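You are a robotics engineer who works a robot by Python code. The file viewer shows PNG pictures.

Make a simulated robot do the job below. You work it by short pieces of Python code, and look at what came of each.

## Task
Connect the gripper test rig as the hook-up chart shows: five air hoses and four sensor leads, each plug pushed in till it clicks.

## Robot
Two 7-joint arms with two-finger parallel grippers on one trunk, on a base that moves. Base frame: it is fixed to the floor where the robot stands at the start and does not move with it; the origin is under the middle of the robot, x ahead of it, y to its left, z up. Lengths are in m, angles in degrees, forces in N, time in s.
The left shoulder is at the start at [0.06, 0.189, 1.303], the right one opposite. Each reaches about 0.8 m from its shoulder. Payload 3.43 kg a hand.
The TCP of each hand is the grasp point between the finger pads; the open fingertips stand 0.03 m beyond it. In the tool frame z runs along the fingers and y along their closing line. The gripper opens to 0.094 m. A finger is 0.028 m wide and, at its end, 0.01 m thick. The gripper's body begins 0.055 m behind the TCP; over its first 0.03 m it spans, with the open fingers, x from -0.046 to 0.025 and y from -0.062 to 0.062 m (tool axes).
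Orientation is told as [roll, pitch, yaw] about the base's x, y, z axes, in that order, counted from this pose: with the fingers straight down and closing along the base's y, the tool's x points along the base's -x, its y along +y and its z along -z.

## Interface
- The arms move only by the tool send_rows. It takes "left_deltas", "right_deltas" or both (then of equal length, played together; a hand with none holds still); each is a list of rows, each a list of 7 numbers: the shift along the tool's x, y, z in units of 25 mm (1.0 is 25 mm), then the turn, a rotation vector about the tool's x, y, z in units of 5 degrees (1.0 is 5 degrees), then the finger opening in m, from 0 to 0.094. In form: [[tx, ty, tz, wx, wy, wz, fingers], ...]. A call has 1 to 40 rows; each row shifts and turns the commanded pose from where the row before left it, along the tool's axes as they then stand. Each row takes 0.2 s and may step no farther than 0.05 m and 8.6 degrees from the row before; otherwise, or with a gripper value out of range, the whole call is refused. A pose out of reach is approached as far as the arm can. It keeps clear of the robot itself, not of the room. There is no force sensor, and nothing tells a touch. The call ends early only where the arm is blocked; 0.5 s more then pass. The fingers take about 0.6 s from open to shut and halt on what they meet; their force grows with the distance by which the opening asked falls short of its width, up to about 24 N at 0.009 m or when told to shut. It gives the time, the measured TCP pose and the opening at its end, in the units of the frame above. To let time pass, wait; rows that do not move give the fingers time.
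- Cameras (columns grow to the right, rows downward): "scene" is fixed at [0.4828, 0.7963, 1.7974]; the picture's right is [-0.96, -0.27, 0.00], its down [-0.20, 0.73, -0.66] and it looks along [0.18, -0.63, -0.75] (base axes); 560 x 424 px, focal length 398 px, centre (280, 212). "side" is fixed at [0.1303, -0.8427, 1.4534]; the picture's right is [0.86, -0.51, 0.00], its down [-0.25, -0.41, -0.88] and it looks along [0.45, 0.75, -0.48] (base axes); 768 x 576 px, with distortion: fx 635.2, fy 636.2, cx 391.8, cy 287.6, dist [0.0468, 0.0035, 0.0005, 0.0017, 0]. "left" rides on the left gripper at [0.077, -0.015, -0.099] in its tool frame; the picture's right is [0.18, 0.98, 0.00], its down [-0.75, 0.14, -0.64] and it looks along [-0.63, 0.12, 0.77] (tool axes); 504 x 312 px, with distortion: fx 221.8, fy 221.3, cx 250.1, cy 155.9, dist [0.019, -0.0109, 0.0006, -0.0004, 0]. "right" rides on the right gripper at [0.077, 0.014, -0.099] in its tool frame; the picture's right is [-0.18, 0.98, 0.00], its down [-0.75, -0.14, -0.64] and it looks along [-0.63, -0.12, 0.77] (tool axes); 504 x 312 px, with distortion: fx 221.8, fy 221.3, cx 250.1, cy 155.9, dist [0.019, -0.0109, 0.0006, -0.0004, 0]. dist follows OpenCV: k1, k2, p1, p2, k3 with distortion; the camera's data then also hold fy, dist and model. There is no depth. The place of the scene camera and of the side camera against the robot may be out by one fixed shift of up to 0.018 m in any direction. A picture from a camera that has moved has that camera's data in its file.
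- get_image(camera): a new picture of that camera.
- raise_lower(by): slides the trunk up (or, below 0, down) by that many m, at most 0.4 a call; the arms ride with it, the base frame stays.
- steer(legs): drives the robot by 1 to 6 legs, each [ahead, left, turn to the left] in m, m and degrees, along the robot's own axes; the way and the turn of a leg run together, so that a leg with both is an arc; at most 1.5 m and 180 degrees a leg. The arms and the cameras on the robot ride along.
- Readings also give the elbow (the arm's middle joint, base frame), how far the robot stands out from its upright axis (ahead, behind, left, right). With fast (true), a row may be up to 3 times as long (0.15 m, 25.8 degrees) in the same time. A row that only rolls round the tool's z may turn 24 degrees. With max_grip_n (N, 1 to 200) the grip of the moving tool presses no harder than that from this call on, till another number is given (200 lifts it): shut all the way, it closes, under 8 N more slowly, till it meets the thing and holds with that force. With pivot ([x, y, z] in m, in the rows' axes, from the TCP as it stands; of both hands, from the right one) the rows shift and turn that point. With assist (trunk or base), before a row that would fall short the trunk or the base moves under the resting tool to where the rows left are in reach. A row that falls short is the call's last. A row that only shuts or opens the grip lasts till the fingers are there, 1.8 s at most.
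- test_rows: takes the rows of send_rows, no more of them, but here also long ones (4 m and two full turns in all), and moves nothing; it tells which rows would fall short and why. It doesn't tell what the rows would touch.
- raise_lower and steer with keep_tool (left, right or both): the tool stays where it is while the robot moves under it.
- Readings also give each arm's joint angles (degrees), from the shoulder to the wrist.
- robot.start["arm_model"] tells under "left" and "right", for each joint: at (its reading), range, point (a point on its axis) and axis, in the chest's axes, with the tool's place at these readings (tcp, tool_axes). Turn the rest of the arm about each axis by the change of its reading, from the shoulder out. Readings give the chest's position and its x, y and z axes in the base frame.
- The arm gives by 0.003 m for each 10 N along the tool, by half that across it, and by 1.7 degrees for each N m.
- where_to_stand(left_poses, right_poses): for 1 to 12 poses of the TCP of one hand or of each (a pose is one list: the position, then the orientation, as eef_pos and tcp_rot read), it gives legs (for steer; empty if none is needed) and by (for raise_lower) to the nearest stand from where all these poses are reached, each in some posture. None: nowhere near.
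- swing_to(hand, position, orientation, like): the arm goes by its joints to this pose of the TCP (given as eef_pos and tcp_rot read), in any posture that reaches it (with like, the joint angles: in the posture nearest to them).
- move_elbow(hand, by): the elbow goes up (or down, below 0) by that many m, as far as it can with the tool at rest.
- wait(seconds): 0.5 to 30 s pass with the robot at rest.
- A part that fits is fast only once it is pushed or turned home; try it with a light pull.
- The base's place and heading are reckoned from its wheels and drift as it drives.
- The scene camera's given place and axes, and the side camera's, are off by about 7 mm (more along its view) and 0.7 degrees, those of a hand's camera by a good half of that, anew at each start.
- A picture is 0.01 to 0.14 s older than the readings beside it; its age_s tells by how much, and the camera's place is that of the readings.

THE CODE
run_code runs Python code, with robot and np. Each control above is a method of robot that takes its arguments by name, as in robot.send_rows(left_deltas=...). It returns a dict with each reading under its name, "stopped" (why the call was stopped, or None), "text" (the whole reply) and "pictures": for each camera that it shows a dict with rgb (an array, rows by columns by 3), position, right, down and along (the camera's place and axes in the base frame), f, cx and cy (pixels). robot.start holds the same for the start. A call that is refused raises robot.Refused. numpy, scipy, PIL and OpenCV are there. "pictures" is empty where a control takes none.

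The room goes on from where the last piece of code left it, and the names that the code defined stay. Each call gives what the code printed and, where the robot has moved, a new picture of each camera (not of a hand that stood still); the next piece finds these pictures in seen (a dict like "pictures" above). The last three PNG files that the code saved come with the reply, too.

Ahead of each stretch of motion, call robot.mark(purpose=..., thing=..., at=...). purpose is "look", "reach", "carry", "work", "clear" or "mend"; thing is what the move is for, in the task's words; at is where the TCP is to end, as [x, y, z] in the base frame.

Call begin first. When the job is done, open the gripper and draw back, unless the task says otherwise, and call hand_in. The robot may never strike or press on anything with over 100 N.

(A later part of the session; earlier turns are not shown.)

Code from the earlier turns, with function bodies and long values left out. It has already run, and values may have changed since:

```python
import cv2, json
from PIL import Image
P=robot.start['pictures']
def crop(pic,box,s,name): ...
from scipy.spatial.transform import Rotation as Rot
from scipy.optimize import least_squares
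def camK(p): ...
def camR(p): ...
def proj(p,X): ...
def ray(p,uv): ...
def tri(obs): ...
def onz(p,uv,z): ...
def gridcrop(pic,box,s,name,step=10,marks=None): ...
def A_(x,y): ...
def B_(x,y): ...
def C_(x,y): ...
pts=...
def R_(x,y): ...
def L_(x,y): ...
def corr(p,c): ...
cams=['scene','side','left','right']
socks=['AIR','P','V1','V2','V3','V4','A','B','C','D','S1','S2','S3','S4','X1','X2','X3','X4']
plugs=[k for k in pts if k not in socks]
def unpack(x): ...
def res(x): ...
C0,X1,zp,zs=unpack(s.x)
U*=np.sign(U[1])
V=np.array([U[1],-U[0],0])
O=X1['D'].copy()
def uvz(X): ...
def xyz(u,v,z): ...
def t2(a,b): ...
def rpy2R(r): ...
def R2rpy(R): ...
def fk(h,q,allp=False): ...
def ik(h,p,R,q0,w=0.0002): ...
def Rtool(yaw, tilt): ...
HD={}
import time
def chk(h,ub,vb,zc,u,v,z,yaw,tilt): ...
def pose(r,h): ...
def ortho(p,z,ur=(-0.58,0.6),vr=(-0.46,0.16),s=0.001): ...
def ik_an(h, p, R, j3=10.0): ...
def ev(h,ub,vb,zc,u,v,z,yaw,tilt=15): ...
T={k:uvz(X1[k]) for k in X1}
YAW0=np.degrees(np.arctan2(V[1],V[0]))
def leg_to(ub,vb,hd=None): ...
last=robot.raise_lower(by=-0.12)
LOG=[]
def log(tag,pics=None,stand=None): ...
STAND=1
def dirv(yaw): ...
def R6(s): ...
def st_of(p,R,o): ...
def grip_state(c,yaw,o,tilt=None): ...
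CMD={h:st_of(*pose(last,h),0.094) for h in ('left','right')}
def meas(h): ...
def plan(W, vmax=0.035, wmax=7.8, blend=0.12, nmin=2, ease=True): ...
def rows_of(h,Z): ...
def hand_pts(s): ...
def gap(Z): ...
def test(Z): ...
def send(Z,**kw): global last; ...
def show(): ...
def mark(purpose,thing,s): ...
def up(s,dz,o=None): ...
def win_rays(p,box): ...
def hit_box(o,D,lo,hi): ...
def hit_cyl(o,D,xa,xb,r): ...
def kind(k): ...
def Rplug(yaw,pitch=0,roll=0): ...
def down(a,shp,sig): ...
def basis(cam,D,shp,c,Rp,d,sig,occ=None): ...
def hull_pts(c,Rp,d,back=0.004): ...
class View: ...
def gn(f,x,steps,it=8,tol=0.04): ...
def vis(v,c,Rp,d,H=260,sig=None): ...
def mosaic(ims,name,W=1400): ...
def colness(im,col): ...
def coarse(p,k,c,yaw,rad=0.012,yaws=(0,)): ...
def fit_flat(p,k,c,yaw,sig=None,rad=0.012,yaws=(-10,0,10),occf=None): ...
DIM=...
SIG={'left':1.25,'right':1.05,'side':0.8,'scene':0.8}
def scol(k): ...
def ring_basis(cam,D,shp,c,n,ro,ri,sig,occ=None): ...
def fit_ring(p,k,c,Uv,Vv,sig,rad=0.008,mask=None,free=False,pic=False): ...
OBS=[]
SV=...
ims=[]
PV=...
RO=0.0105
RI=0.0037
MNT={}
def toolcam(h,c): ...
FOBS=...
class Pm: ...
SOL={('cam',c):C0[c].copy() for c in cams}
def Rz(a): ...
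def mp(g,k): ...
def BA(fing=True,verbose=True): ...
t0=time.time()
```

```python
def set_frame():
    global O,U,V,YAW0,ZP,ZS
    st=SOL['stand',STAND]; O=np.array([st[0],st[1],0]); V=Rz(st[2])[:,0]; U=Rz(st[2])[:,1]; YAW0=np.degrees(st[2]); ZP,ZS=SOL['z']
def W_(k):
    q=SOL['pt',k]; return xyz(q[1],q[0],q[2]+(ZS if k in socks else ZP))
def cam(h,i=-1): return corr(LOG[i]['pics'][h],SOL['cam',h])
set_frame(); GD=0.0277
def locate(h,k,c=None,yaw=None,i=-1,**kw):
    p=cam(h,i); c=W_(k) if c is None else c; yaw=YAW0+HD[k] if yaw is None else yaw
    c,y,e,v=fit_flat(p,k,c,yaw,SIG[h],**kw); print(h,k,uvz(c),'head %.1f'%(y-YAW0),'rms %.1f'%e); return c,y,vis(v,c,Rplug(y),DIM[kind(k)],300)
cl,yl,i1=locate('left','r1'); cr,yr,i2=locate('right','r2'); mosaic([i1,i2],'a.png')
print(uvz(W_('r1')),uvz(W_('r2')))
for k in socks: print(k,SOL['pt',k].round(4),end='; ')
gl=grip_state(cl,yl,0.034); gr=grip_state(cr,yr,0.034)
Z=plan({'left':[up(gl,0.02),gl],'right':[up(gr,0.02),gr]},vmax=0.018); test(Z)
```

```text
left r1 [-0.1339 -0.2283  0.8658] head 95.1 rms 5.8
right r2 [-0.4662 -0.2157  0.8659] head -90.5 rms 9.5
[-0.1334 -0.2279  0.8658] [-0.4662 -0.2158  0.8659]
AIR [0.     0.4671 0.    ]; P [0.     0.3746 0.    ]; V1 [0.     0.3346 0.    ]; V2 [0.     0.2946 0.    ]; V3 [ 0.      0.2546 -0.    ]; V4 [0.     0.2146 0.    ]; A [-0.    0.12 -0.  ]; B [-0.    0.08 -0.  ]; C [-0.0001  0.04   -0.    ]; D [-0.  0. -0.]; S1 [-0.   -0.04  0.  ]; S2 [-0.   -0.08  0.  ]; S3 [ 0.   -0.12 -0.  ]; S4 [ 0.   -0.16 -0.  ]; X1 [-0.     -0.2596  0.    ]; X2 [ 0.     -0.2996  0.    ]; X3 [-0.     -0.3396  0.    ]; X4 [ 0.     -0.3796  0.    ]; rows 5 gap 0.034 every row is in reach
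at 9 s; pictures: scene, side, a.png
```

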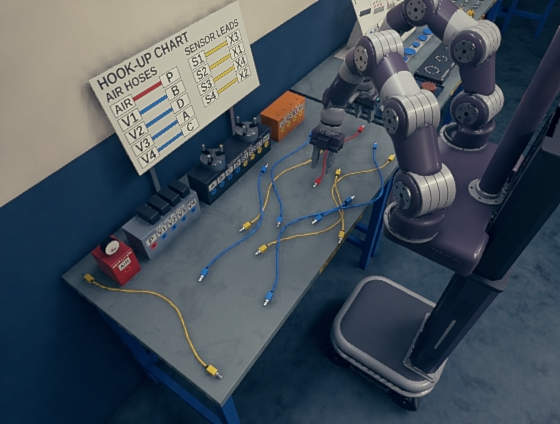

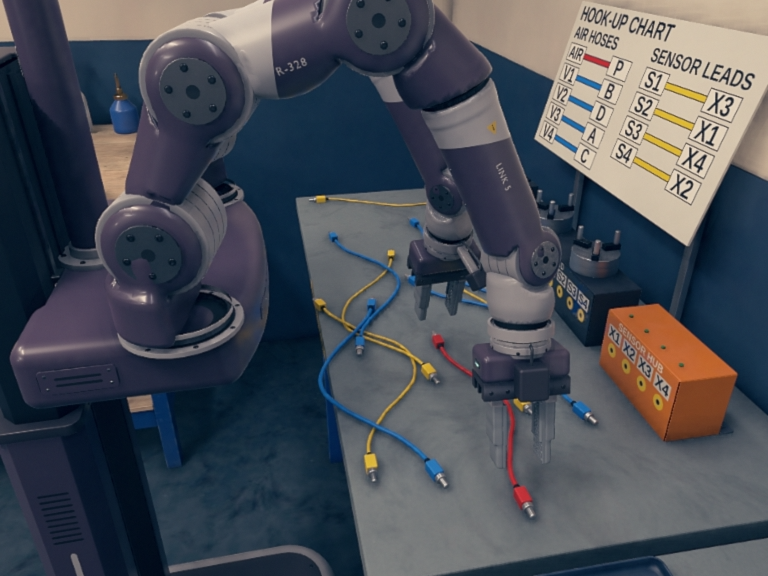

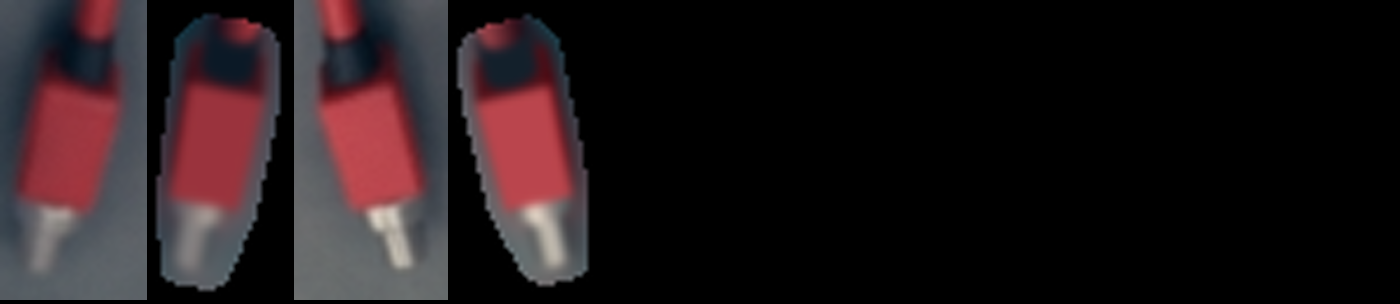

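```python
def est(h,i=-1):
    L=LOG[i]; p1,R1=pose(L['r'],h); pic=L['pics'][h]; R2=MNT[h][1].T@camR(pic); R2=R2.T; p2=pic['position']-R2@MNT[h][0]
    return (p1+p2)/2,Rot.from_matrix([R1,R2]).mean().as_matrix()
def sync(hs=('left','right'),k=0.7):
    for h in hs:
        e=st_of(*est(h),CMD[h][6]); CMD[h]=CMD[h]+k*(e-CMD[h])
def snap(tag):
    pics={c:robot.get_image(camera=c)['pictures'][c] for c in cams}; return log(tag,pics)
def addrows(Z,n=1,**o):
    for h in Z:
        s=Z[h][-1].copy()
        if h in o: s[6]=o[h]
        Z[h]=np.vstack([Z[h]]+[s]*n)
    return Z
for h in('left','right'): print(h,(st_of(*est(h),0)-CMD[h]).round(4),(meas(h)-CMD[h]).round(4))
sync()
Z=plan({'left':[up(gl,0.02),gl],'right':[up(gr,0.02),gr]},vmax=0.018); addrows(Z,1); addrows(Z,1,left=0,right=0)
mark('reach','red air hose plugs',gl); send(Z); snap('grip red')
def zoom(i=-1,box=(195,55,315,175),s=6,name='a.png',marks={}):
    Image.fromarray(np.hstack([gridcrop(LOG[i]['pics'][h],box,s,None,10,marks.get(h)) for h in('left','right')])).save(name)
zoom()
gridcrop(LOG[-1]['pics']['side'],(400,290,580,540),5,'b.png');
```

```text
left [-0.0007  0.0016 -0.0004  0.0166 -0.2561  0.0458 -0.04  ] [-0.0004  0.0017 -0.0003  0.0178 -0.2     0.1    -0.0002]
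right [ 0.0008  0.0003 -0.0001 -0.1055  0.207   0.0214 -0.04  ] [ 0.0011  0.0001 -0.0009 -0.0822  0.2    -0.     -0.0002]
left uvz [-0.1446 -0.2253  0.894 ] err mm [-0.2  2.1  0.5] deg [-0.02  0.1  -0.1 ] open 0.013 q [-33.9, 48.4, 17.6, 88.0, -19.9, 37.1, 145.9]
right uvz [-0.4557 -0.2166  0.8933] err mm [-0.  -1.  -0.3] deg [ 0.08 -0.    0.  ] open 0.013 q [10.2, 30.6, 41.1, 88.8, -42.4, 22.3, 120.3]
at 11 s; pictures: scene, right, left, side, a.png, b.png
```

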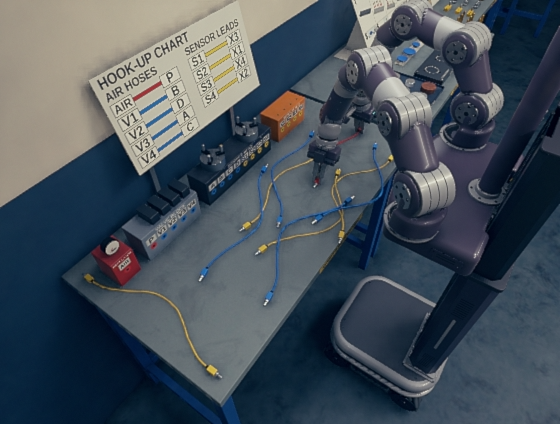

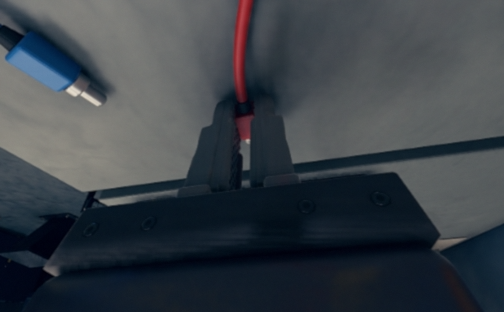

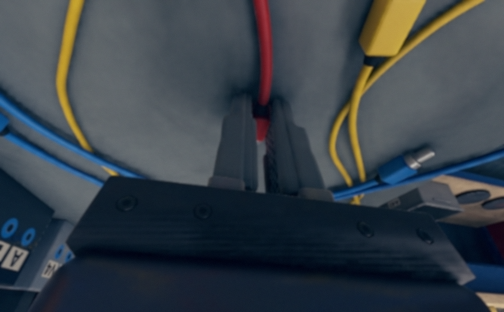

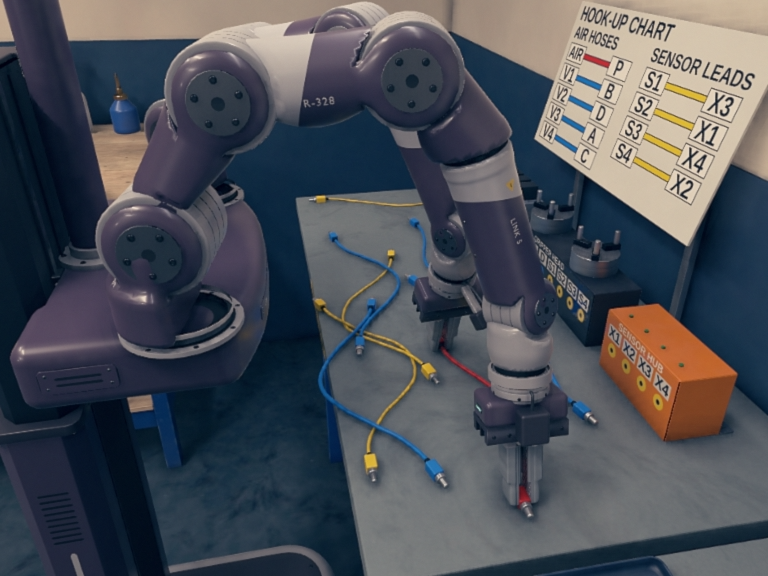

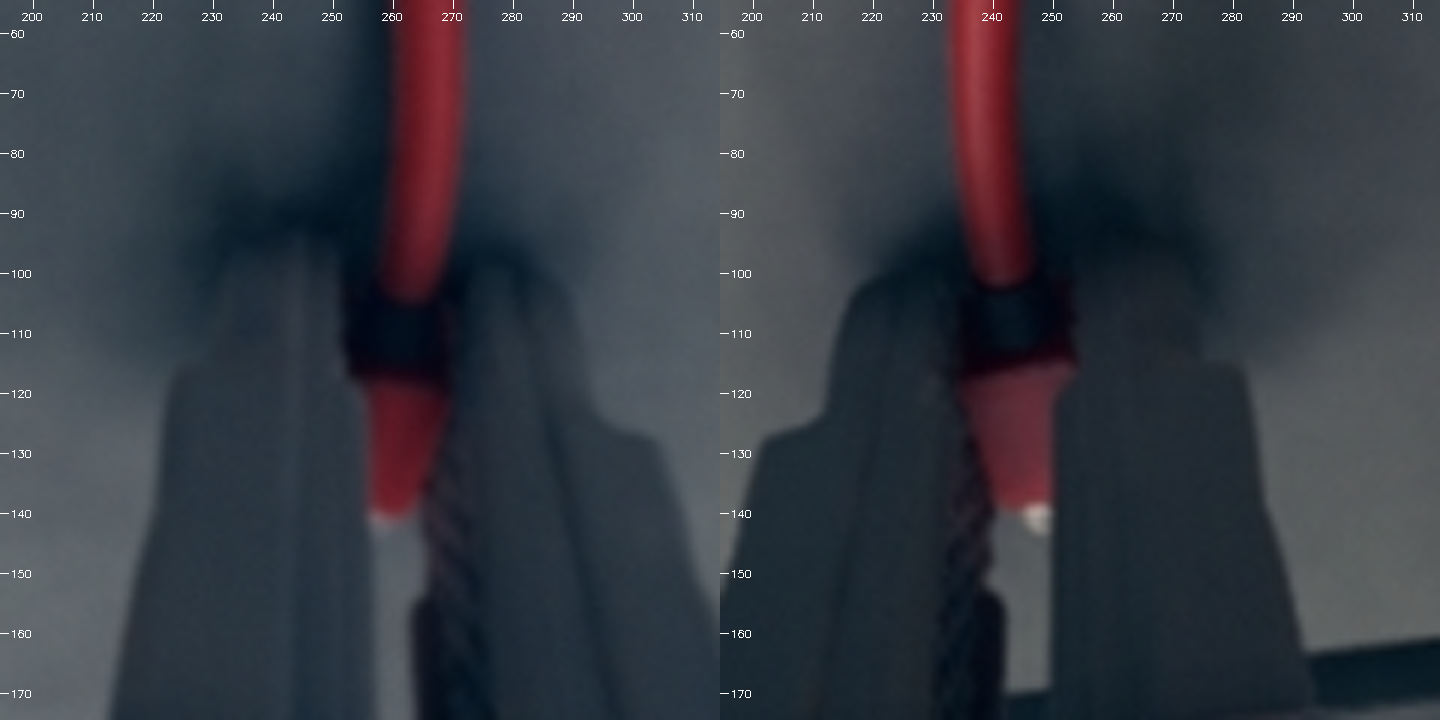

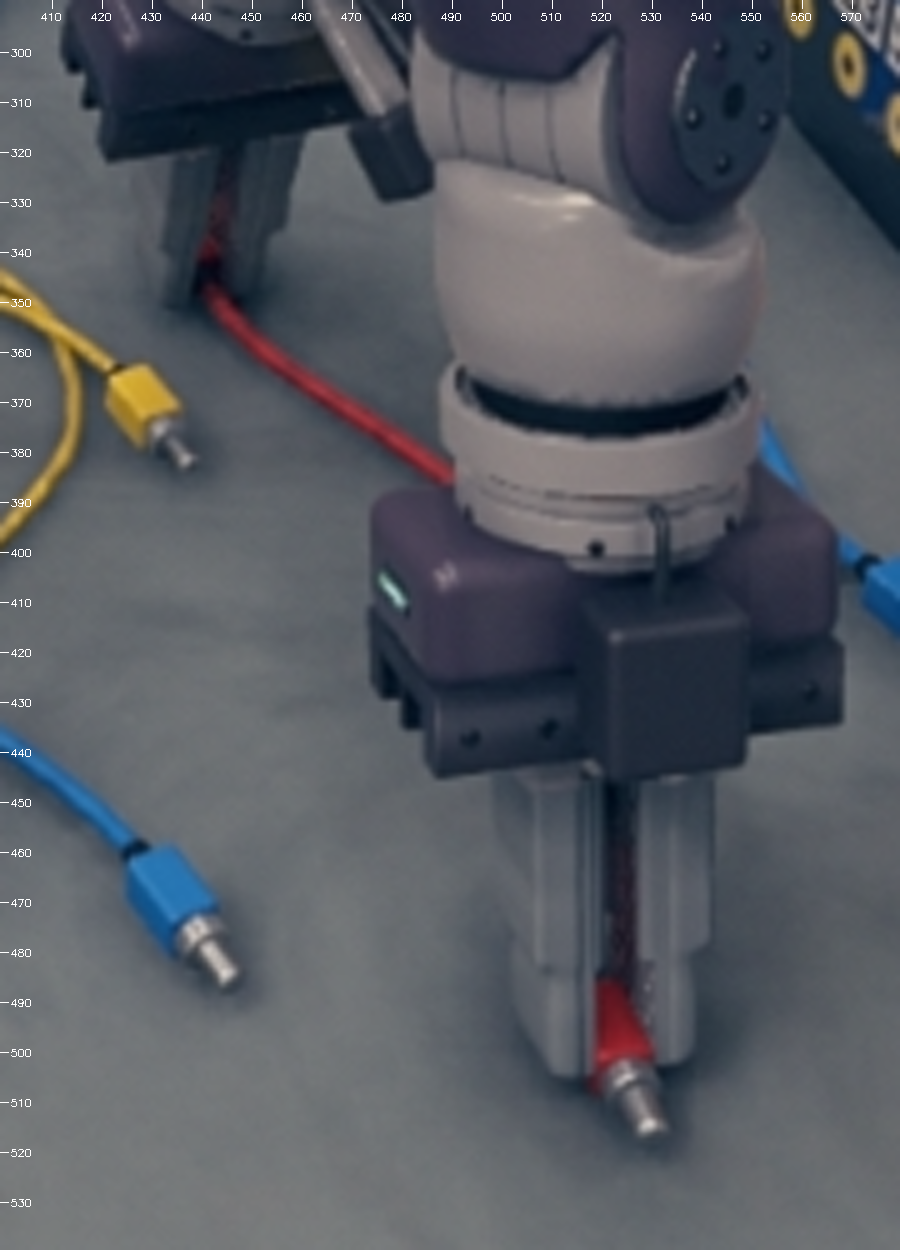

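```python
INH={}
def record_grip(h,k,c,yaw,pitch=0):
    p,R=est(h); g=R.T@(c-p); Rp=R.T@Rplug(yaw,pitch); a=Rp[:,0]; ang=np.degrees(np.arctan2(a[2],-a[0]))
    print(h,k,'plug in tool mm',(g*1000).round(1),'axis angle',round(ang,2),'yaw off',round(np.degrees(a[1]),1))
    INH[h]=dict(k=k,g=np.array([g[0],0,g[2]]),ang=ang,i=len(LOG)-1)
def Rin(ang): # plug frame in the tool frame
    a=np.radians(ang); x=np.array([-np.cos(a),0,np.sin(a)]); y=np.array([0,1.,0]); return np.stack([x,y,np.cross(x,y)],1)
def inhand_marks(h):
    I=INH[h]; d=DIM[kind(I['k'])]; L=d['L']/2
    q=[[x,y*d['W']/2,d['H']/2] for x in(-L,L) for y in(-1,0,1)]+[[L+d['lc'],0,d['rc']],[L+d['lc']+d['lp'],0,d['rp']]]
    return proj(toolcam(h,SOL['cam',h]),np.array(q)@Rin(I['ang']).T+I['g'])
record_grip('left','r1',cl,yl); record_grip('right','r2',cr,yr)
def zoomh(i=-1,name='a.png',hs=('left','right')):
    Image.fromarray(np.hstack([gridcrop(np.clip((LOG[i]['pics'][h]['rgb']/255.)**0.65*255,0,255).astype(np.uint8),(225,95,295,180) if h=='left' else (212,95,282,180),10,None,10,inhand_marks(h)) for h in hs])).save(name)
zoomh()
def plug_state(h,c,yaw,o=0.,pitch=0.):
    I=INH[h]; s=np.array([0,0,0,yaw,I['ang']*-1+pitch if False else 0,0,o]); s[4]=pitch+I['ang']
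    s[:3]=np.array(c)-R6(s)@I['g']; return s
def PS(h,u,v,z,hd,o=0.): return plug_state(h,xyz(u,v,z),YAW0+hd,o)
print(PS('left',*uvz(cl),yl-YAW0),CMD['left'])
Wp={'left':[PS('left',-0.136,-0.228,0.915,93),PS('left',-0.06,-0.19,1.0,50),PS('left',0.052,-0.13,1.02,0)],
    'right':[PS('right',-0.460,-0.216,0.915,-89),PS('right',-0.34,-0.19,1.0,-48),PS('right',-0.15,-0.14,1.02,0)]}
Z=plan(Wp); test(Z)
def span(Z):
    out=[]
    for i in range(len(Z['left'])):
        a,b=[Z[h][i][:3]+R6(Z[h][i])@(INH[h]['g']+Rin(INH[h]['ang'])@[-0.03,0,0]) for h in('left','right')]; out.append(np.linalg.norm(a-b)+0.06)
    return np.round(out,3)
print(span(Z))
```

```text
left r1 plug in tool mm [-3.5  1.4 30.2] axis angle 15.2 yaw off 0.0
right r2 plug in tool mm [-3.   1.3 29.6] axis angle 15.01 yaw off 0.0
[ 0.6203 -0.1513  0.8941 76.1153 15.1955  0.      0.    ] [ 0.6205 -0.1505  0.8935 76.1153 15.      0.      0.    ]
rows 15 gap 0.004 every row is in reach
[0.33  0.325 0.317 0.311 0.306 0.301 0.297 0.292 0.286 0.281 0.276 0.272 0.267 0.264 0.262]
at 11 s; pictures: scene, side, a.png
```

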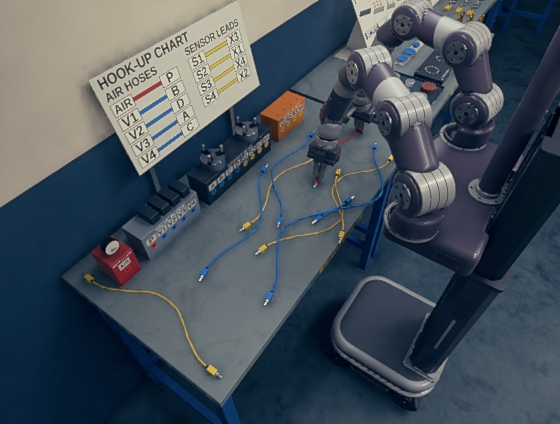

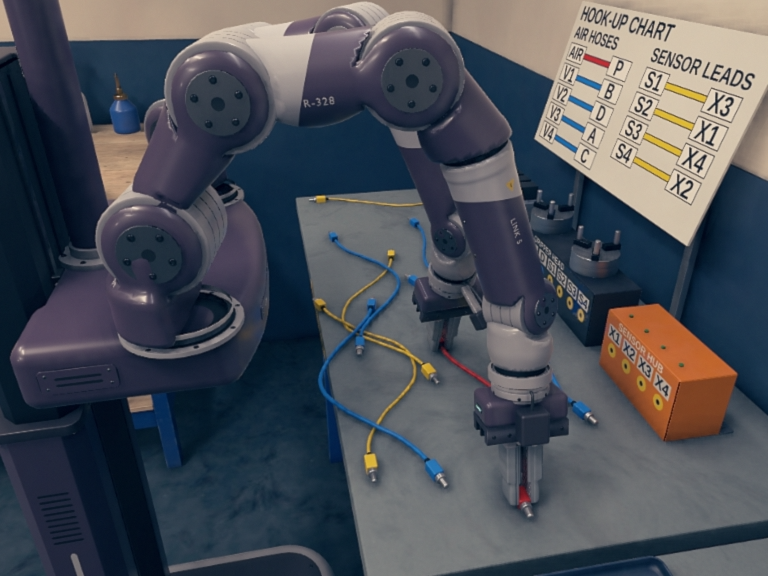

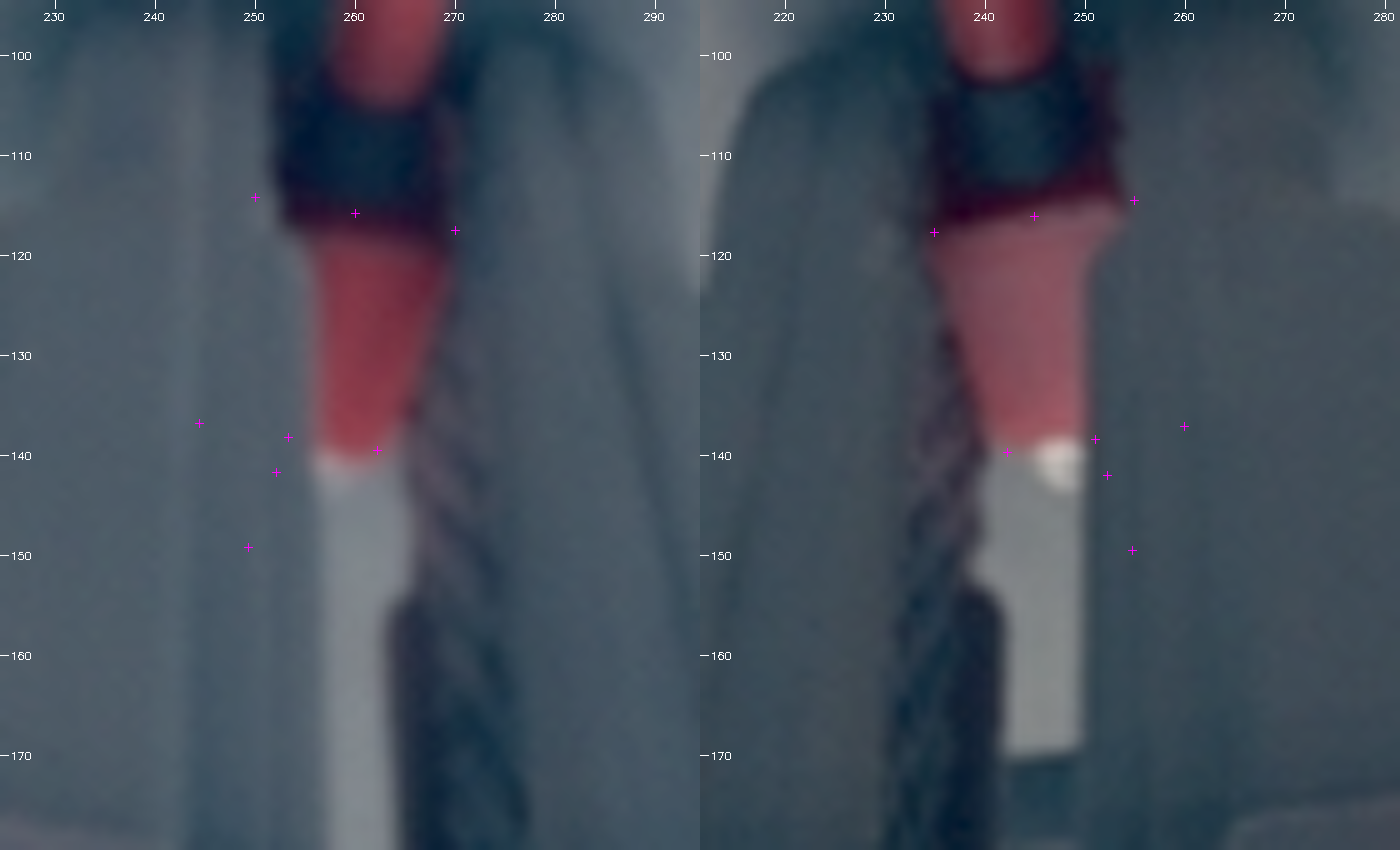

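```python
Wp={'left':[PS('left',-0.134,-0.226,0.915,84),PS('left',-0.07,-0.18,1.0,35),PS('left',0.052,-0.13,1.02,0)],
    'right':[PS('right',-0.462,-0.216,0.91,-84),PS('right',-0.355,-0.19,0.99,-46),PS('right',-0.155,-0.14,1.02,0)]}
Z=plan(Wp); test(Z); print(span(Z))
```

```text
rows 16 gap 0.022 every row is in reach
[0.332 0.329 0.325 0.321 0.317 0.314 0.311 0.308 0.305 0.298 0.292 0.286 0.28  0.274 0.269 0.267]
at 11 s; pictures: scene, side
```

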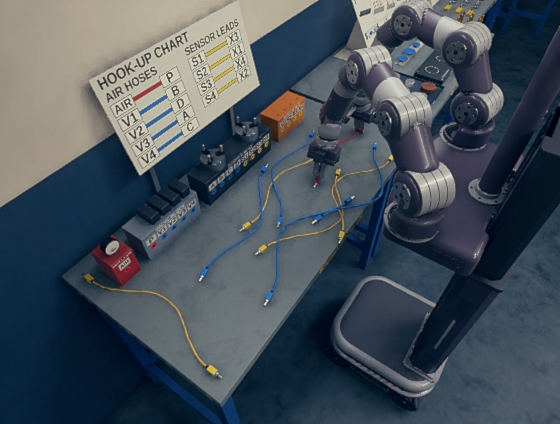

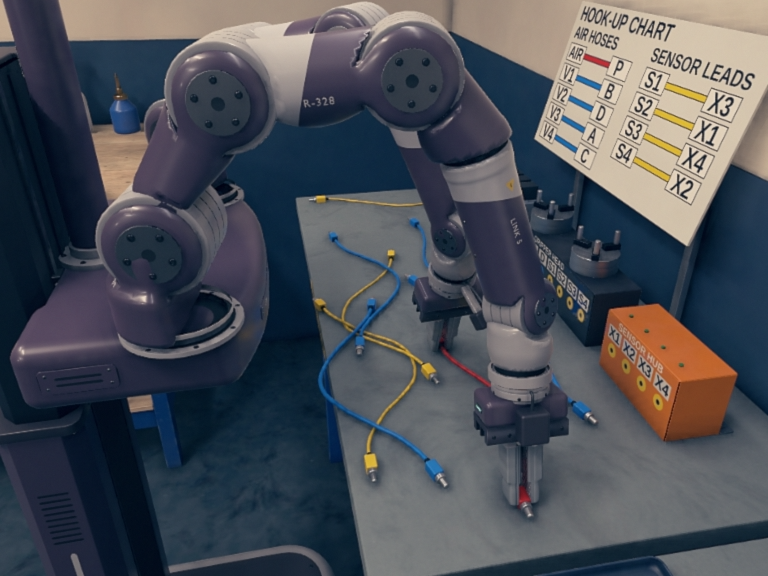

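```python
mark('carry','red air hose',Wp['left'][-1]); send(Z); snap('red lifted'); zoomh()
ps=corr(P['scene'],SOL['cam','scene']); pd=corr(P['side'],SOL['cam','side'])
print('right leg foot',uvz(onz(ps,A_(1095,942),0)),uvz(onz(ps,A_(1080,936),0)),'left leg foot',uvz(onz(pd,C_(180,1018),0)),uvz(onz(pd,C_(215,1020),0)))
```

```text
left uvz [ 0.0521 -0.1408  1.0497] err mm [0.1 0.5 1.4] deg [-0.05  0.3   0.  ] open 0.013 q [1.4, 25.7, 8.2, 107.8, 1.0, 22.7, -2.4]
right uvz [-0.1563 -0.1524  1.0504] err mm [-1.3 -1.9  2.6] deg [ 0.15 -0.31  0.1 ] open 0.013 q [-25.8, 25.7, 16.3, 94.2, -12.2, 30.8, 35.5]
right leg foot [-0.4878 -0.3581 -0.    ] [-0.4846 -0.3343  0.    ] left leg foot [ 0.5294 -0.3666  0.    ] [ 0.5207 -0.3362  0.    ]
at 15 s; pictures: scene, right, left, side, a.png
```

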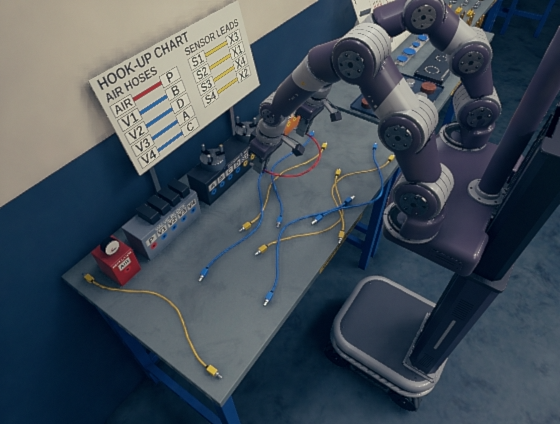

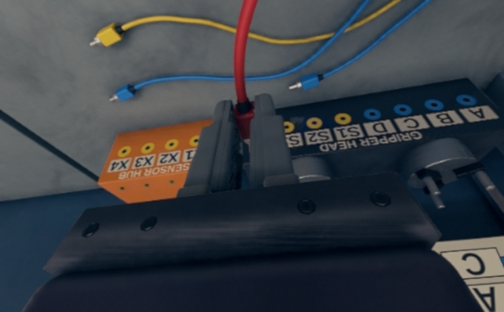

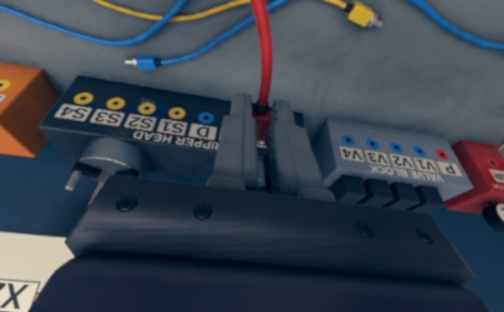

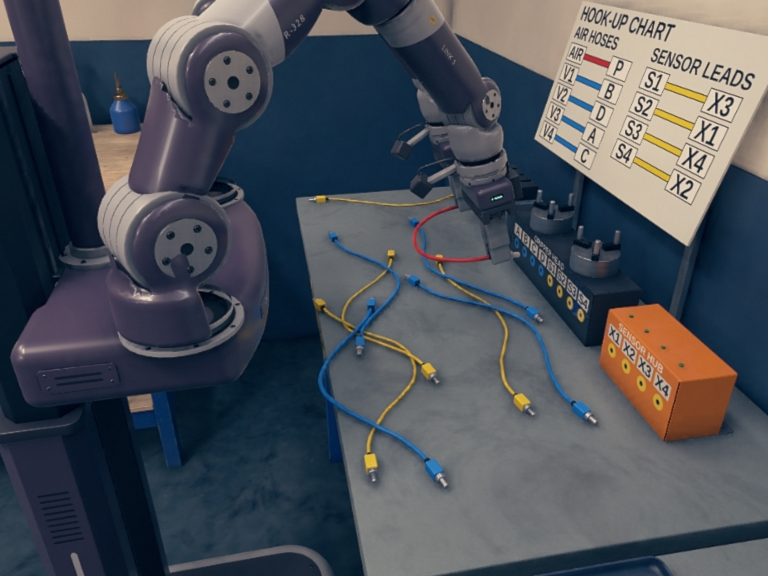

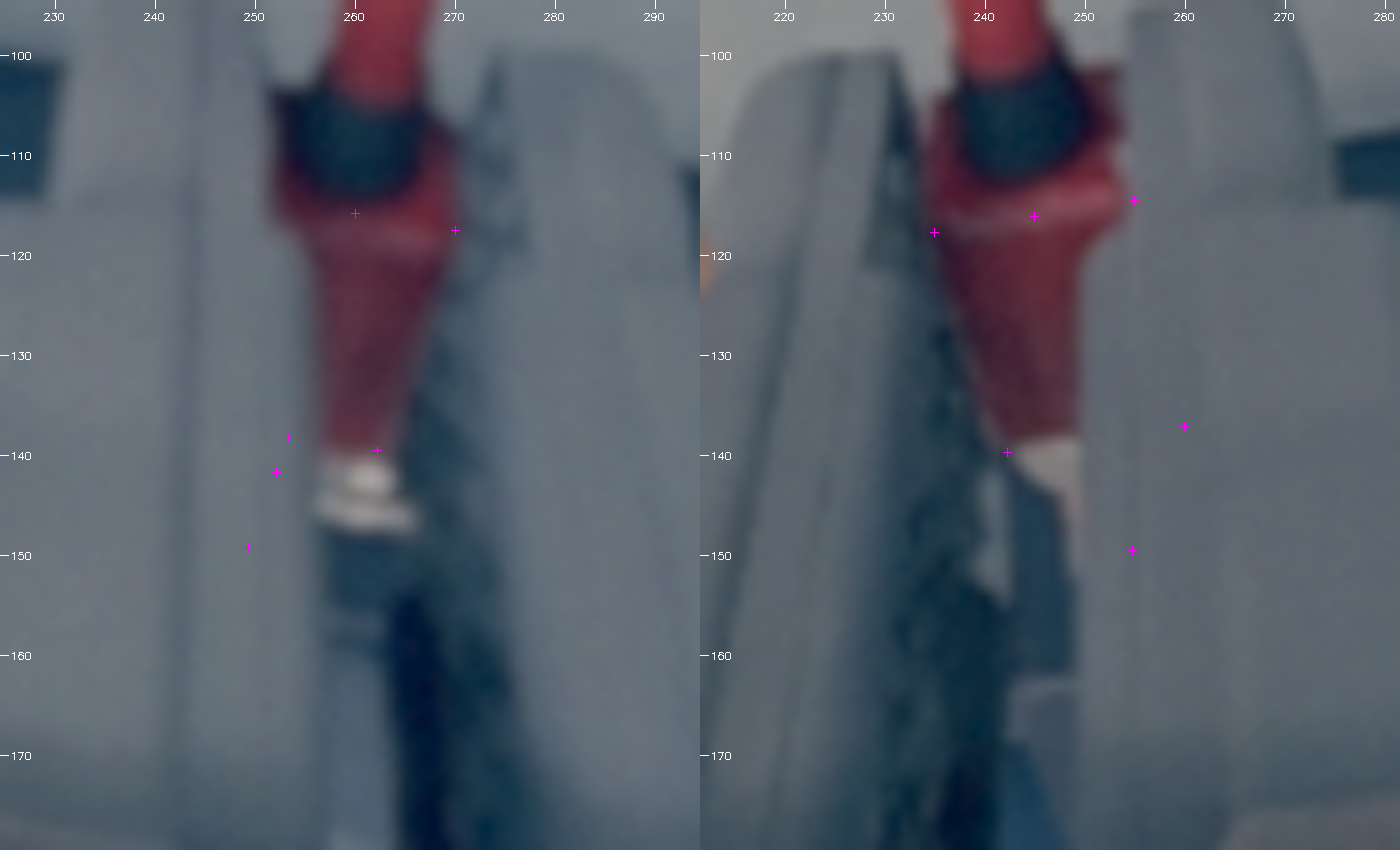

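```python
def gmask(h,o,grow=2):
    tc=toolcam(h,SOL['cam',h]); M=np.zeros((312,504),np.uint8)
    def bx(x,y,z):
        uv=proj(tc,[[a,b,c] for a in x for b in y for c in z]); cv2.fillConvexPoly(M,cv2.convexHull(np.round(uv).astype(np.int32)),1)
    for s in(-1,1):
        bx((-.014,.0145),(s*(o/2),s*(o/2+.012)),(0,.031)); bx((-.015,.016),(s*(o/2-.001),s*(o/2+.017)),(-.05,.005)); bx((-.016,.017),(s*o/2,s*(o/2+.019)),(-.056,-.043))
    poly=np.array([(109,174),(470,214),(504,290),(504,312),(20,312),(62,240)]) if h=='left' else np.array([(397,170),(80,207),(40,270),(0,312),(504,312),(443,235)])
    cv2.fillPoly(M,[poly.astype(np.int32)],1)
    return cv2.dilate(M,np.ones((2*grow+1,)*2,np.uint8))==0
def add_rings(i,h,rad=0.006,skip=(),dmax=0.42,emax=7.5,only=None):
    global OBS
    i=i%len(LOG); OBS=[o for o in OBS if not(o[0]==i and o[1]==h and o[2] in socks)]
    p=cam(h,i); M=gmask(h,LOG[i]['r'][h+'_opening']); ims=[]; a=np.linspace(0,2*np.pi,16); txt=[]
    for k in only or socks:
        if k in skip: continue
        c=W_(k); dv=c-p['position']; dist=np.linalg.norm(dv)
        if dist>dmax or dv@p['along']<0.5*dist or dv@V<0.3*dist: continue
        uv=np.round(proj(p,c+RO*(np.outer(np.cos(a),U)+np.outer(np.sin(a),[0,0,1])))).astype(int)
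        if uv.min()<2 or uv[:,0].max()>501 or uv[:,1].max()>309: continue
        fr=M[uv[:,1],uv[:,0]].mean()
        if fr<0.7: continue
        c2,e,pc,x=fit_ring(p,k,c,U,V,SIG[h],rad=rad if fr==1 else 0,mask=M.astype(np.uint8)); d=(uvz(c2)-uvz(c))*1000
        ok=e<emax and np.abs(d).max()<max(rad*1500,4); txt.append('%s(%.1f,%.1f|%.1f)%s'%(k,d[0],d[2],e,'' if ok else 'X'))
        if ok: OBS.append((i,h,k,proj(p,c2)[0],0.2 if fr==1 else 0.4,None))
        ims.append(pc)
    print(i,h,' '.join(txt)); return ims
ims=add_rings(-1,'left')+add_rings(-1,'right')
for h,k in [('left','b1b'),('right','b1b'),('right','b2b'),('right','y1b')]:
    p=cam(h); c,y,e,v=fit_flat(p,k,W_(k),YAW0+HD[k],SIG[h],rad=0.006); OBS.append((len(LOG)-1,h,k,proj(p,c)[0],0.3,y)); print(k,uvz(c)-uvz(W_(k)),e)
mosaic(ims,'a.png'); BA(); set_frame()
def drive(ub,vb):
    global last,STAND
    lg=leg_to(ub,vb); lg[2]=0. if abs(lg[2])<0.7 else lg[2]; print('leg',lg)
    last=robot.steer(legs=[lg]); print('stopped',last['stopped'],uvz(list(last['robot x, y, heading'][:2])+[0]),last['robot x, y, heading'])
    SOL['stand',STAND+1]=SOL['stand',STAND].copy(); STAND+=1; snap('stand %d'%STAND); sync(k=1)
mark('carry','red air hose',PS('left',0.465,-0.13,1.02,0)); drive(0.26,-0.632)
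```

```text
4 left V2(1.8,-0.6|2.9) V3(1.5,-0.5|2.5) V4(1.4,-0.4|3.1) D(0.1,-0.3|4.5) S1(-0.2,-0.3|6.3) S2(-0.2,-0.1|7.9)X S3(-0.5,-0.1|6.5) S4(-0.7,-0.1|7.3)
4 right B(2.6,0.5|4.5) C(2.5,0.5|4.4) D(2.4,0.4|4.9) S1(2.2,0.5|6.9) S2(2.1,0.4|6.5) X2(0.9,0.4|5.4) X3(0.8,0.3|4.6) X4(0.5,0.2|4.8)
b1b [-0.0001 -0.0003  0.    ] 5.452332517593239
b1b [ 0.0018 -0.0001  0.    ] 5.7480178219738605
b2b [0.0013 0.0001 0.    ] 5.710154962177934
y1b [ 0.0014 -0.0007  0.    ] 7.799866643572095
0 left  rms 0.13
0 right  rms 0.14
0 scene b2a -0.2,1.1 rms 0.19
0 side  rms 0.13
1 left  rms 0.11
1 right  rms 0.08
2 left  rms 0.05
2 right  rms 0.22
4 left  rms 0.03
4 right  rms 0.07
fing [ 0.2  0.3  0.1 -0.1 -0.3 -0.1 -0.1  0.9  0.1  0.5  0.  -0.3  0.5 -0.4  0.4  0.  -0.5 -0.1 -0.5  0.1 -0.2 -0.4 -0.4  0.6  1.2 -0.6  0.1 -0.2]
cost 43.564598928261695 441
scene [ 5.3  3.4 -8.9] [ 0.06  0.51 -0.21] sd [3.1 2.8 2.1]
side [-1.7 10.3  3.7] [0.29 0.33 0.05] sd [1.9 1.5 1.5]
left [-4.7  1.8  4.4] [ 0.33  0.15 -0.06] sd [0.3 0.8 0.8]
right [2.3 2.3 2.8] [0.07 0.19 0.35] sd [0.3 0.8 0.7]
z [0.8658 0.9044] [0.0011 0.0011] fing [0.0136 0.001  0.0303 0.0005]
('stand', 0) [ 0.882  -0.0885] -18.94 [0.001  0.0011 0.0019]
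('stand', 1) [ 0.882  -0.0868] -18.89 [0.0005 0.0005 0.0015]
leg [0.007339814705165631, 0.4104094521356626, 0.0]
stopped None [ 0.2608 -0.6328  0.    ] [0.3677, 0.3648, -18.8]
at 18 s; pictures: scene, right, left, side, a.png
```

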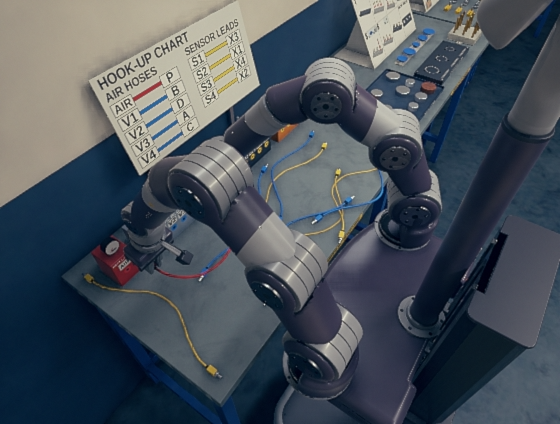

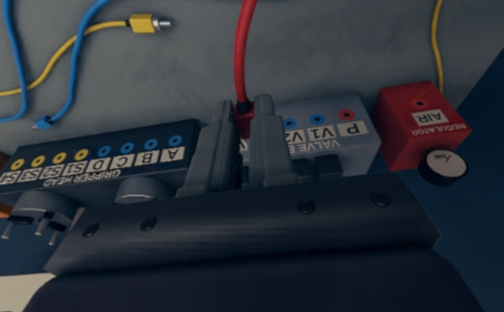

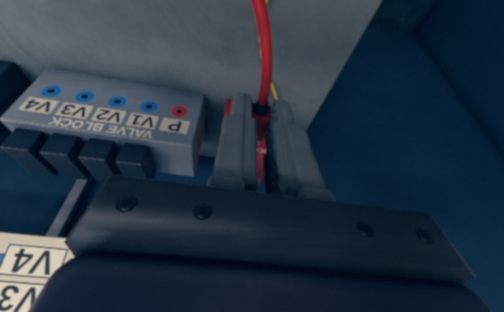

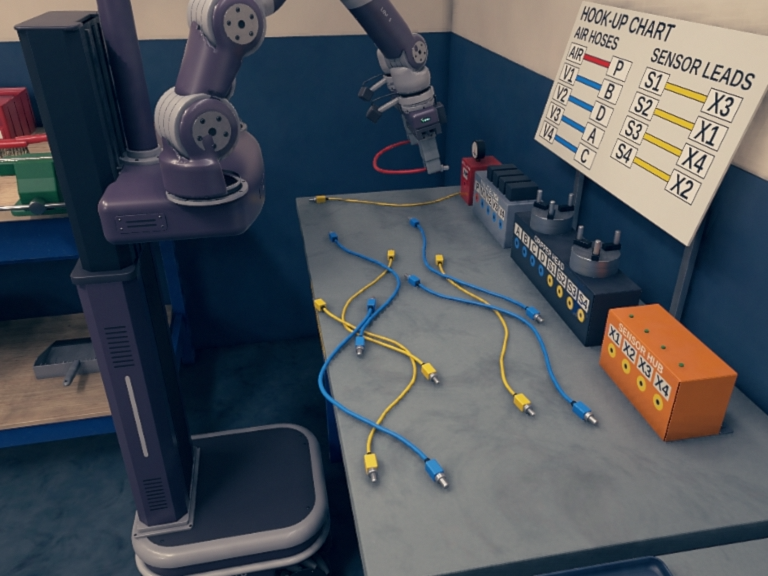

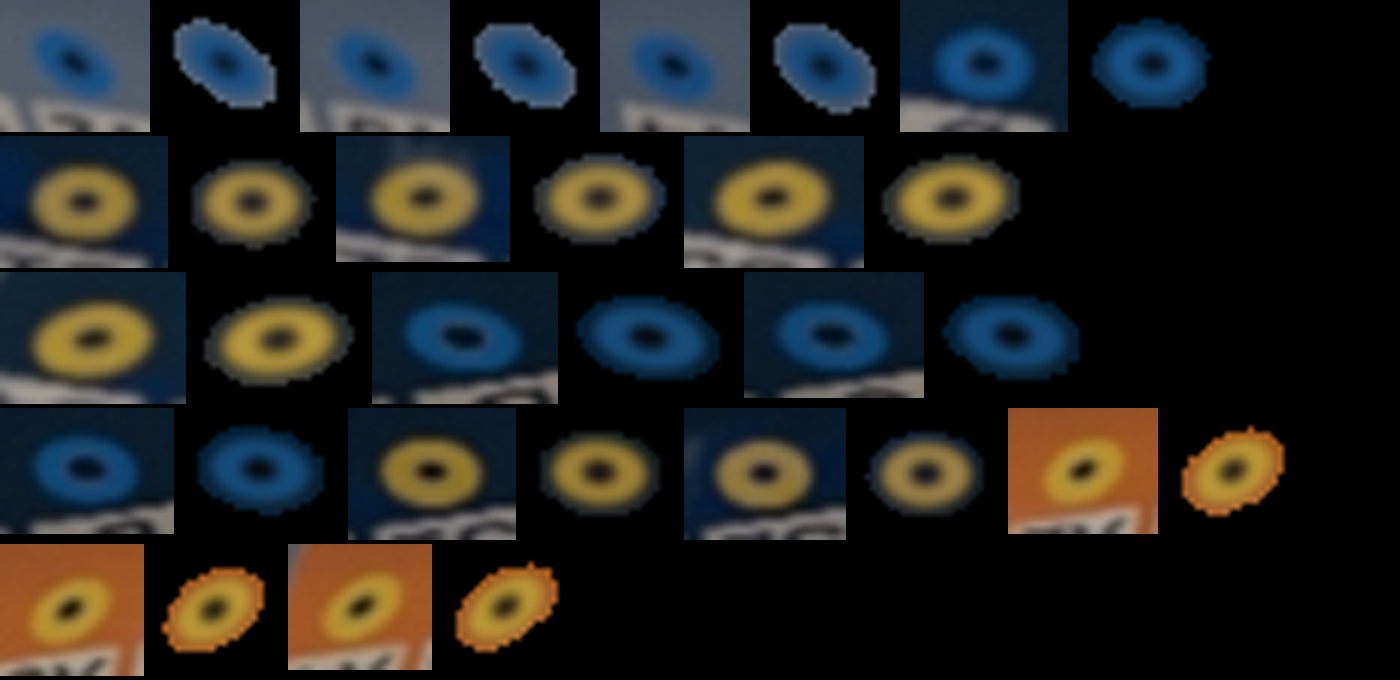

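```python
ims=add_rings(-1,'left',rad=0.01,skip=['AIR'])+add_rings(-1,'right',rad=0.01,skip=['AIR'],emax=9)
p=cam('right'); c,y,e,v=fit_flat(p,'y1a',W_('y1a'),YAW0+HD['y1a'],SIG['right'],rad=0.01); OBS.append((len(LOG)-1,'right','y1a',proj(p,c)[0],0.3,y))
BA(verbose=False); set_frame(); print(SOL['stand',STAND])
o,v=ray(cam('right'),(420.5,103)); c=o+v*((W_('D')-o)@V)/(v@V); print(uvz(c))
c2,e,pc,x=fit_ring(cam('right'),'AIR',c,U,V,SIG['right'],rad=0); print(uvz(c2),e); ims.append(pc)
OBS.append((len(LOG)-1,'right','AIR',proj(cam('right'),c2)[0],0.2,None))
for h in('scene','side'):
    OBS.append((0,h,'AIR',np.array(pts['AIR'][h=='side']),0.6,None))
BA(); set_frame(); print(SOL['pt','AIR'],SOL['pt','P'])
ims.append(gridcrop(LOG[-1]['pics']['right'],(370,70,480,180),5,None,10,proj(cam('right'),W_('AIR'))))
mosaic(ims,'a.png')
for k in SOL:
    if k[0]=='img': print(k,(SOL[k][:3]*1000).round(1),np.degrees(SOL[k][3:]).round(2))
```

```text
5 left P(0.3,0.6|2.6) V1(0.5,0.8|2.7) V2(0.6,0.8|2.7) V3(0.8,1.0|3.1) V4(1.0,1.1|3.6)
5 right P(-1.4,0.9|3.4) V1(-1.1,0.9|3.4) A(-0.8,0.9|5.6) B(-0.7,0.7|6.5) C(-0.6,0.8|6.1)
[ 0.8826 -0.0877 -0.3295]
[ 0.4706 -0.      0.9047]
[ 0.4693 -0.      0.9046] 4.100697093021128
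0 left  rms 0.13
0 right  rms 0.14
0 scene b2a -0.2,1.1 rms 0.19
0 side  rms 0.12
1 left  rms 0.10
1 right  rms 0.08
2 left  rms 0.05
2 right  rms 0.21
4 left  rms 0.03
4 right  rms 0.07
5 left  rms 0.04
5 right  rms 0.04
fing [ 0.2  0.3  0.1 -0.1 -0.2 -0.1 -0.1  0.9  0.1  0.5 -0.  -0.3  0.6 -0.4  0.4  0.  -0.5 -0.2 -0.5  0.1 -0.3 -0.4 -0.4  0.7  1.2 -0.6  0.1 -0.1]
cost 44.82280924940961 486
scene [ 5.1  3.2 -9.5] [ 0.07  0.51 -0.22] sd [3.1 2.8 1.9]
side [-1.8 10.3  3.7] [0.28 0.32 0.05] sd [1.8 1.5 1.5]
left [-4.7  1.8  4.3] [ 0.35  0.15 -0.07] sd [0.3 0.8 0.7]
right [2.3 2.3 2.8] [0.07 0.17 0.35] sd [0.3 0.8 0.7]
z [0.8658 0.9044] [0.001 0.001] fing [0.0137 0.001  0.0304 0.0004]
('stand', 0) [ 0.8821 -0.0885] -18.95 [0.001  0.0011 0.0019]
('stand', 1) [ 0.8821 -0.0869] -18.9 [0.0005 0.0005 0.0015]
('stand', 2) [ 0.8826 -0.0877] -18.87 [0.0009 0.0007 0.0024]
[-0.      0.4698 -0.    ] [0.     0.3749 0.    ]
('img', 0, 'left') [ 0.1  0.1 -0. ] [ 0.04 -0.01 -0.03]
('img', 0, 'right') [-0.1  0.2 -0.2] [ 0.07 -0.01 -0.02]
('img', 1, 'left') [-0.  -0.2 -0.6] [-0.05  0.02  0.02]
('img', 1, 'right') [ 0.1 -0.1 -0. ] [-0.04  0.    0.05]
('img', 2, 'left') [-0.2  0.5  0.1] [ 0.06 -0.01  0.08]
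('img', 2, 'right') [-0.  -0.2  0. ] [-0.01  0.01 -0.02]
('img', 4, 'left') [ 0.1 -0.1  0.3] [-0.   -0.02 -0.03]
('img', 4, 'right') [-0.6 -0.   0.5] [-0.01  0.09  0.02]
('img', 5, 'left') [-0.2 -0.  -0. ] [-0.    0.03 -0.02]
('img', 5, 'right') [ 0.2 -0.1  0. ] [-0.01 -0.04  0.01]
at 18 s; pictures: a.png
```

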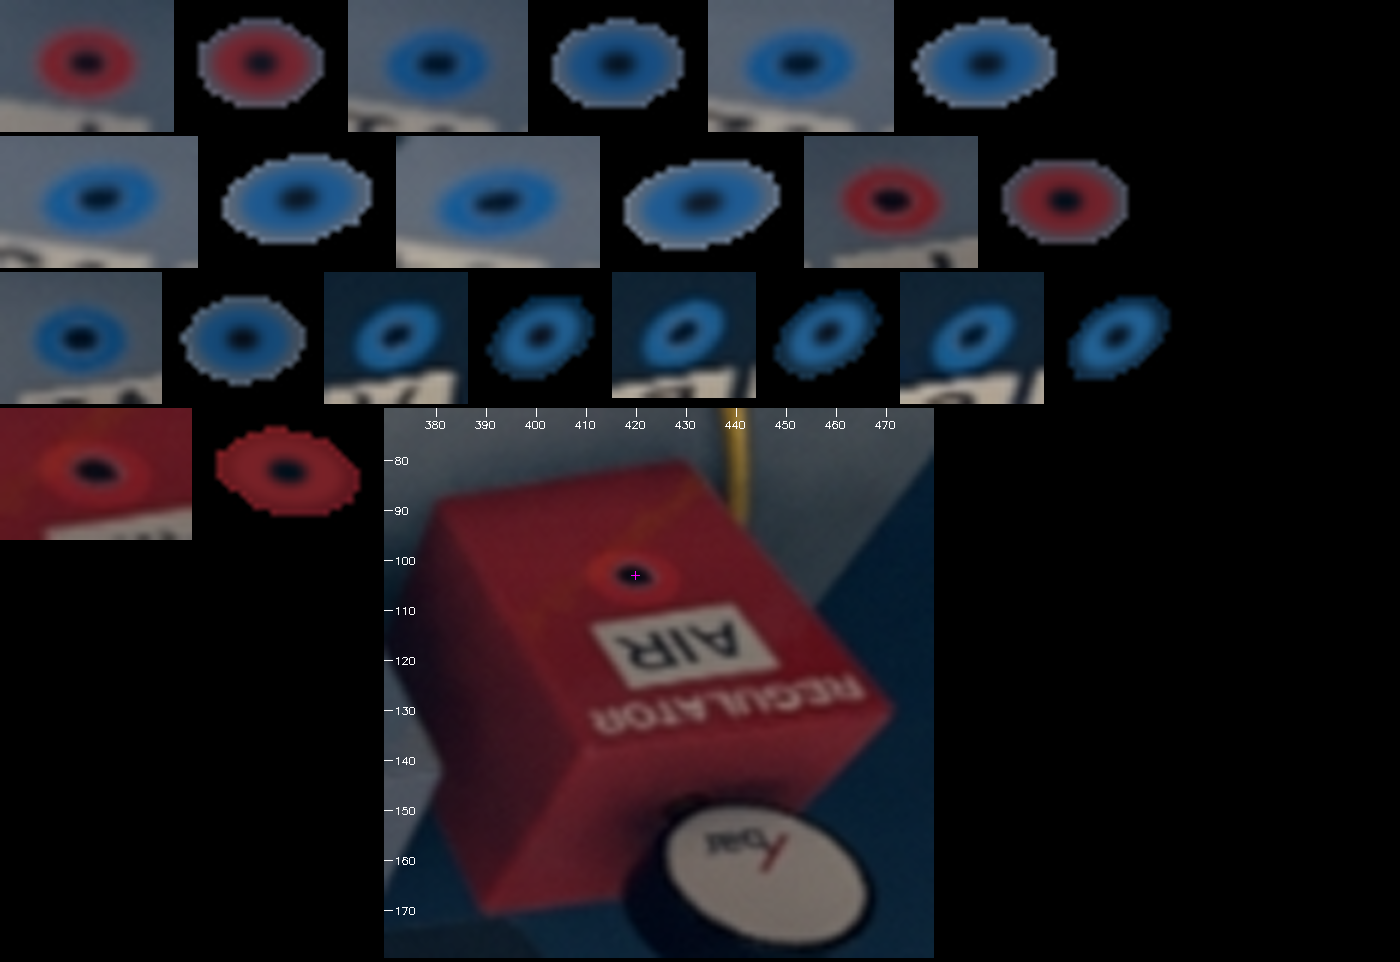

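```python
def cam_at(h,s):
    tc=toolcam(h,SOL['cam',h]); R=R6(s); p=dict(tc); p['position']=s[:3]+R@tc['position']; p['right'],p['down'],p['along']=camR(tc)@R.T; return p
def finger_occ(s,o):
    R=R6(s)
    def f(c0,D):
        ol=(R.T@(c0-s[:3])).astype(np.float32); Dl=D@R.astype(np.float32); t=np.full(len(D),np.inf)
        for sg in(-1,1):
            for lo,hi in(([-.0137,o/2,0],[.014,o/2+.011,.0303]),([-.015,o/2-.0005,-.055],[.015,o/2+.0165,.004])):
                lo,hi=list(lo),list(hi)
                if sg<0: lo[1],hi[1]=-hi[1],-lo[1]
                t=np.minimum(t,hit_box(ol,Dl,lo,hi)[0])
        return t
    return f
sl=PS('left',0.47,-0.040,ZS,0); M=gmask('right',0.013)
for u,v,z,hd in [(0.27,-0.06,0.92,0),(0.27,-0.06,0.92,15),(0.27,-0.06,0.92,25),(0.28,-0.05,0.93,20),(0.28,-0.04,0.93,20),(0.29,-0.04,0.95,15)]:
    sr=PS('right',u,v,z,hd); p=cam_at('right',sr); tp=np.array([xyz(0.47,a,ZS) for a in(-.028,-.024,-.018,-.012,0)]); uv=proj(p,tp)
    oc=finger_occ(sl,0.013)(p['position'],(tp-p['position']).astype(np.float32))
    print((u,v,z,hd),uv[[0,3,4]].round(0).tolist(),[bool(M[int(b),min(int(a),503)]) for a,b in uv],(oc>1).tolist(),'gap %.3f'%gap({'left':[sl],'right':[sr]}))
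```

```text
(0.27, -0.06, 0.92, 0) [[529.0, 94.0], [512.0, 110.0], [501.0, 121.0]] [True, True, True, True, True] [False, False, True, True, True] gap 0.078
(0.27, -0.06, 0.92, 15) [[465.0, 141.0], [450.0, 151.0], [441.0, 158.0]] [True, True, True, True, True] [False, False, True, True, True] gap 0.074
(0.27, -0.06, 0.92, 25) [[428.0, 161.0], [415.0, 169.0], [406.0, 175.0]] [True, True, True, True, True] [False, False, True, True, True] gap 0.074
(0.28, -0.05, 0.93, 20) [[440.0, 136.0], [427.0, 147.0], [417.0, 154.0]] [True, True, True, True, True] [False, False, True, True, True] gap 0.064
(0.28, -0.04, 0.93, 20) [[450.0, 129.0], [435.0, 140.0], [425.0, 148.0]] [True, True, True, True, True] [False, False, True, True, True] gap 0.065
(0.29, -0.04, 0.95, 15) [[444.0, 100.0], [431.0, 113.0], [422.0, 122.0]] [True, True, True, True, True] [False, False, True, True, True] gap 0.055
at 18 s; pictures: none, as the robot has not moved
```

```python
Wp={'left':[PS('left',0.47,-0.07,0.925,0),PS('left',0.47,-0.040,ZS,0)],'right':[PS('right',0.275,-0.08,0.95,11),PS('right',0.28,-0.052,0.93,15)]}
Z=plan(Wp,vmax=0.03); addrows(Z,1)
mark('carry','red air hose to AIR',Wp['left'][-1]); send(Z); snap('standoff AIR'); zoomh()
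ims=add_rings(-1,'left',skip=['AIR'])+add_rings(-1,'right',skip=['AIR'],emax=9)
gridcrop(LOG[-1]['pics']['right'],(400,90,500,180),10,'b.png',10);
```

```text
left uvz [ 0.4678 -0.0516  0.9335] err mm [-2.2 -0.3  0.8] deg [-0.13 -0.1   0.  ] open 0.013 q [2.1, 51.3, 8.4, 84.5, 1.4, 20.6, -3.4]
right uvz [ 0.2797 -0.0625  0.9566] err mm [ 2.4 -0.3 -1.2] deg [-0.03  0.09  0.4 ] open 0.013 q [-22.5, 50.3, 13.0, 72.2, -3.5, 29.5, 10.3]
6 left P(-0.7,-0.5|5.6) V1(-0.8,-0.5|4.7)
6 right P(-1.0,-0.2|4.9) V4(-1.2,-0.2|5.9) A(-1.3,0.0|6.8)
at 20 s; pictures: scene, right, left, side, a.png, b.png
```

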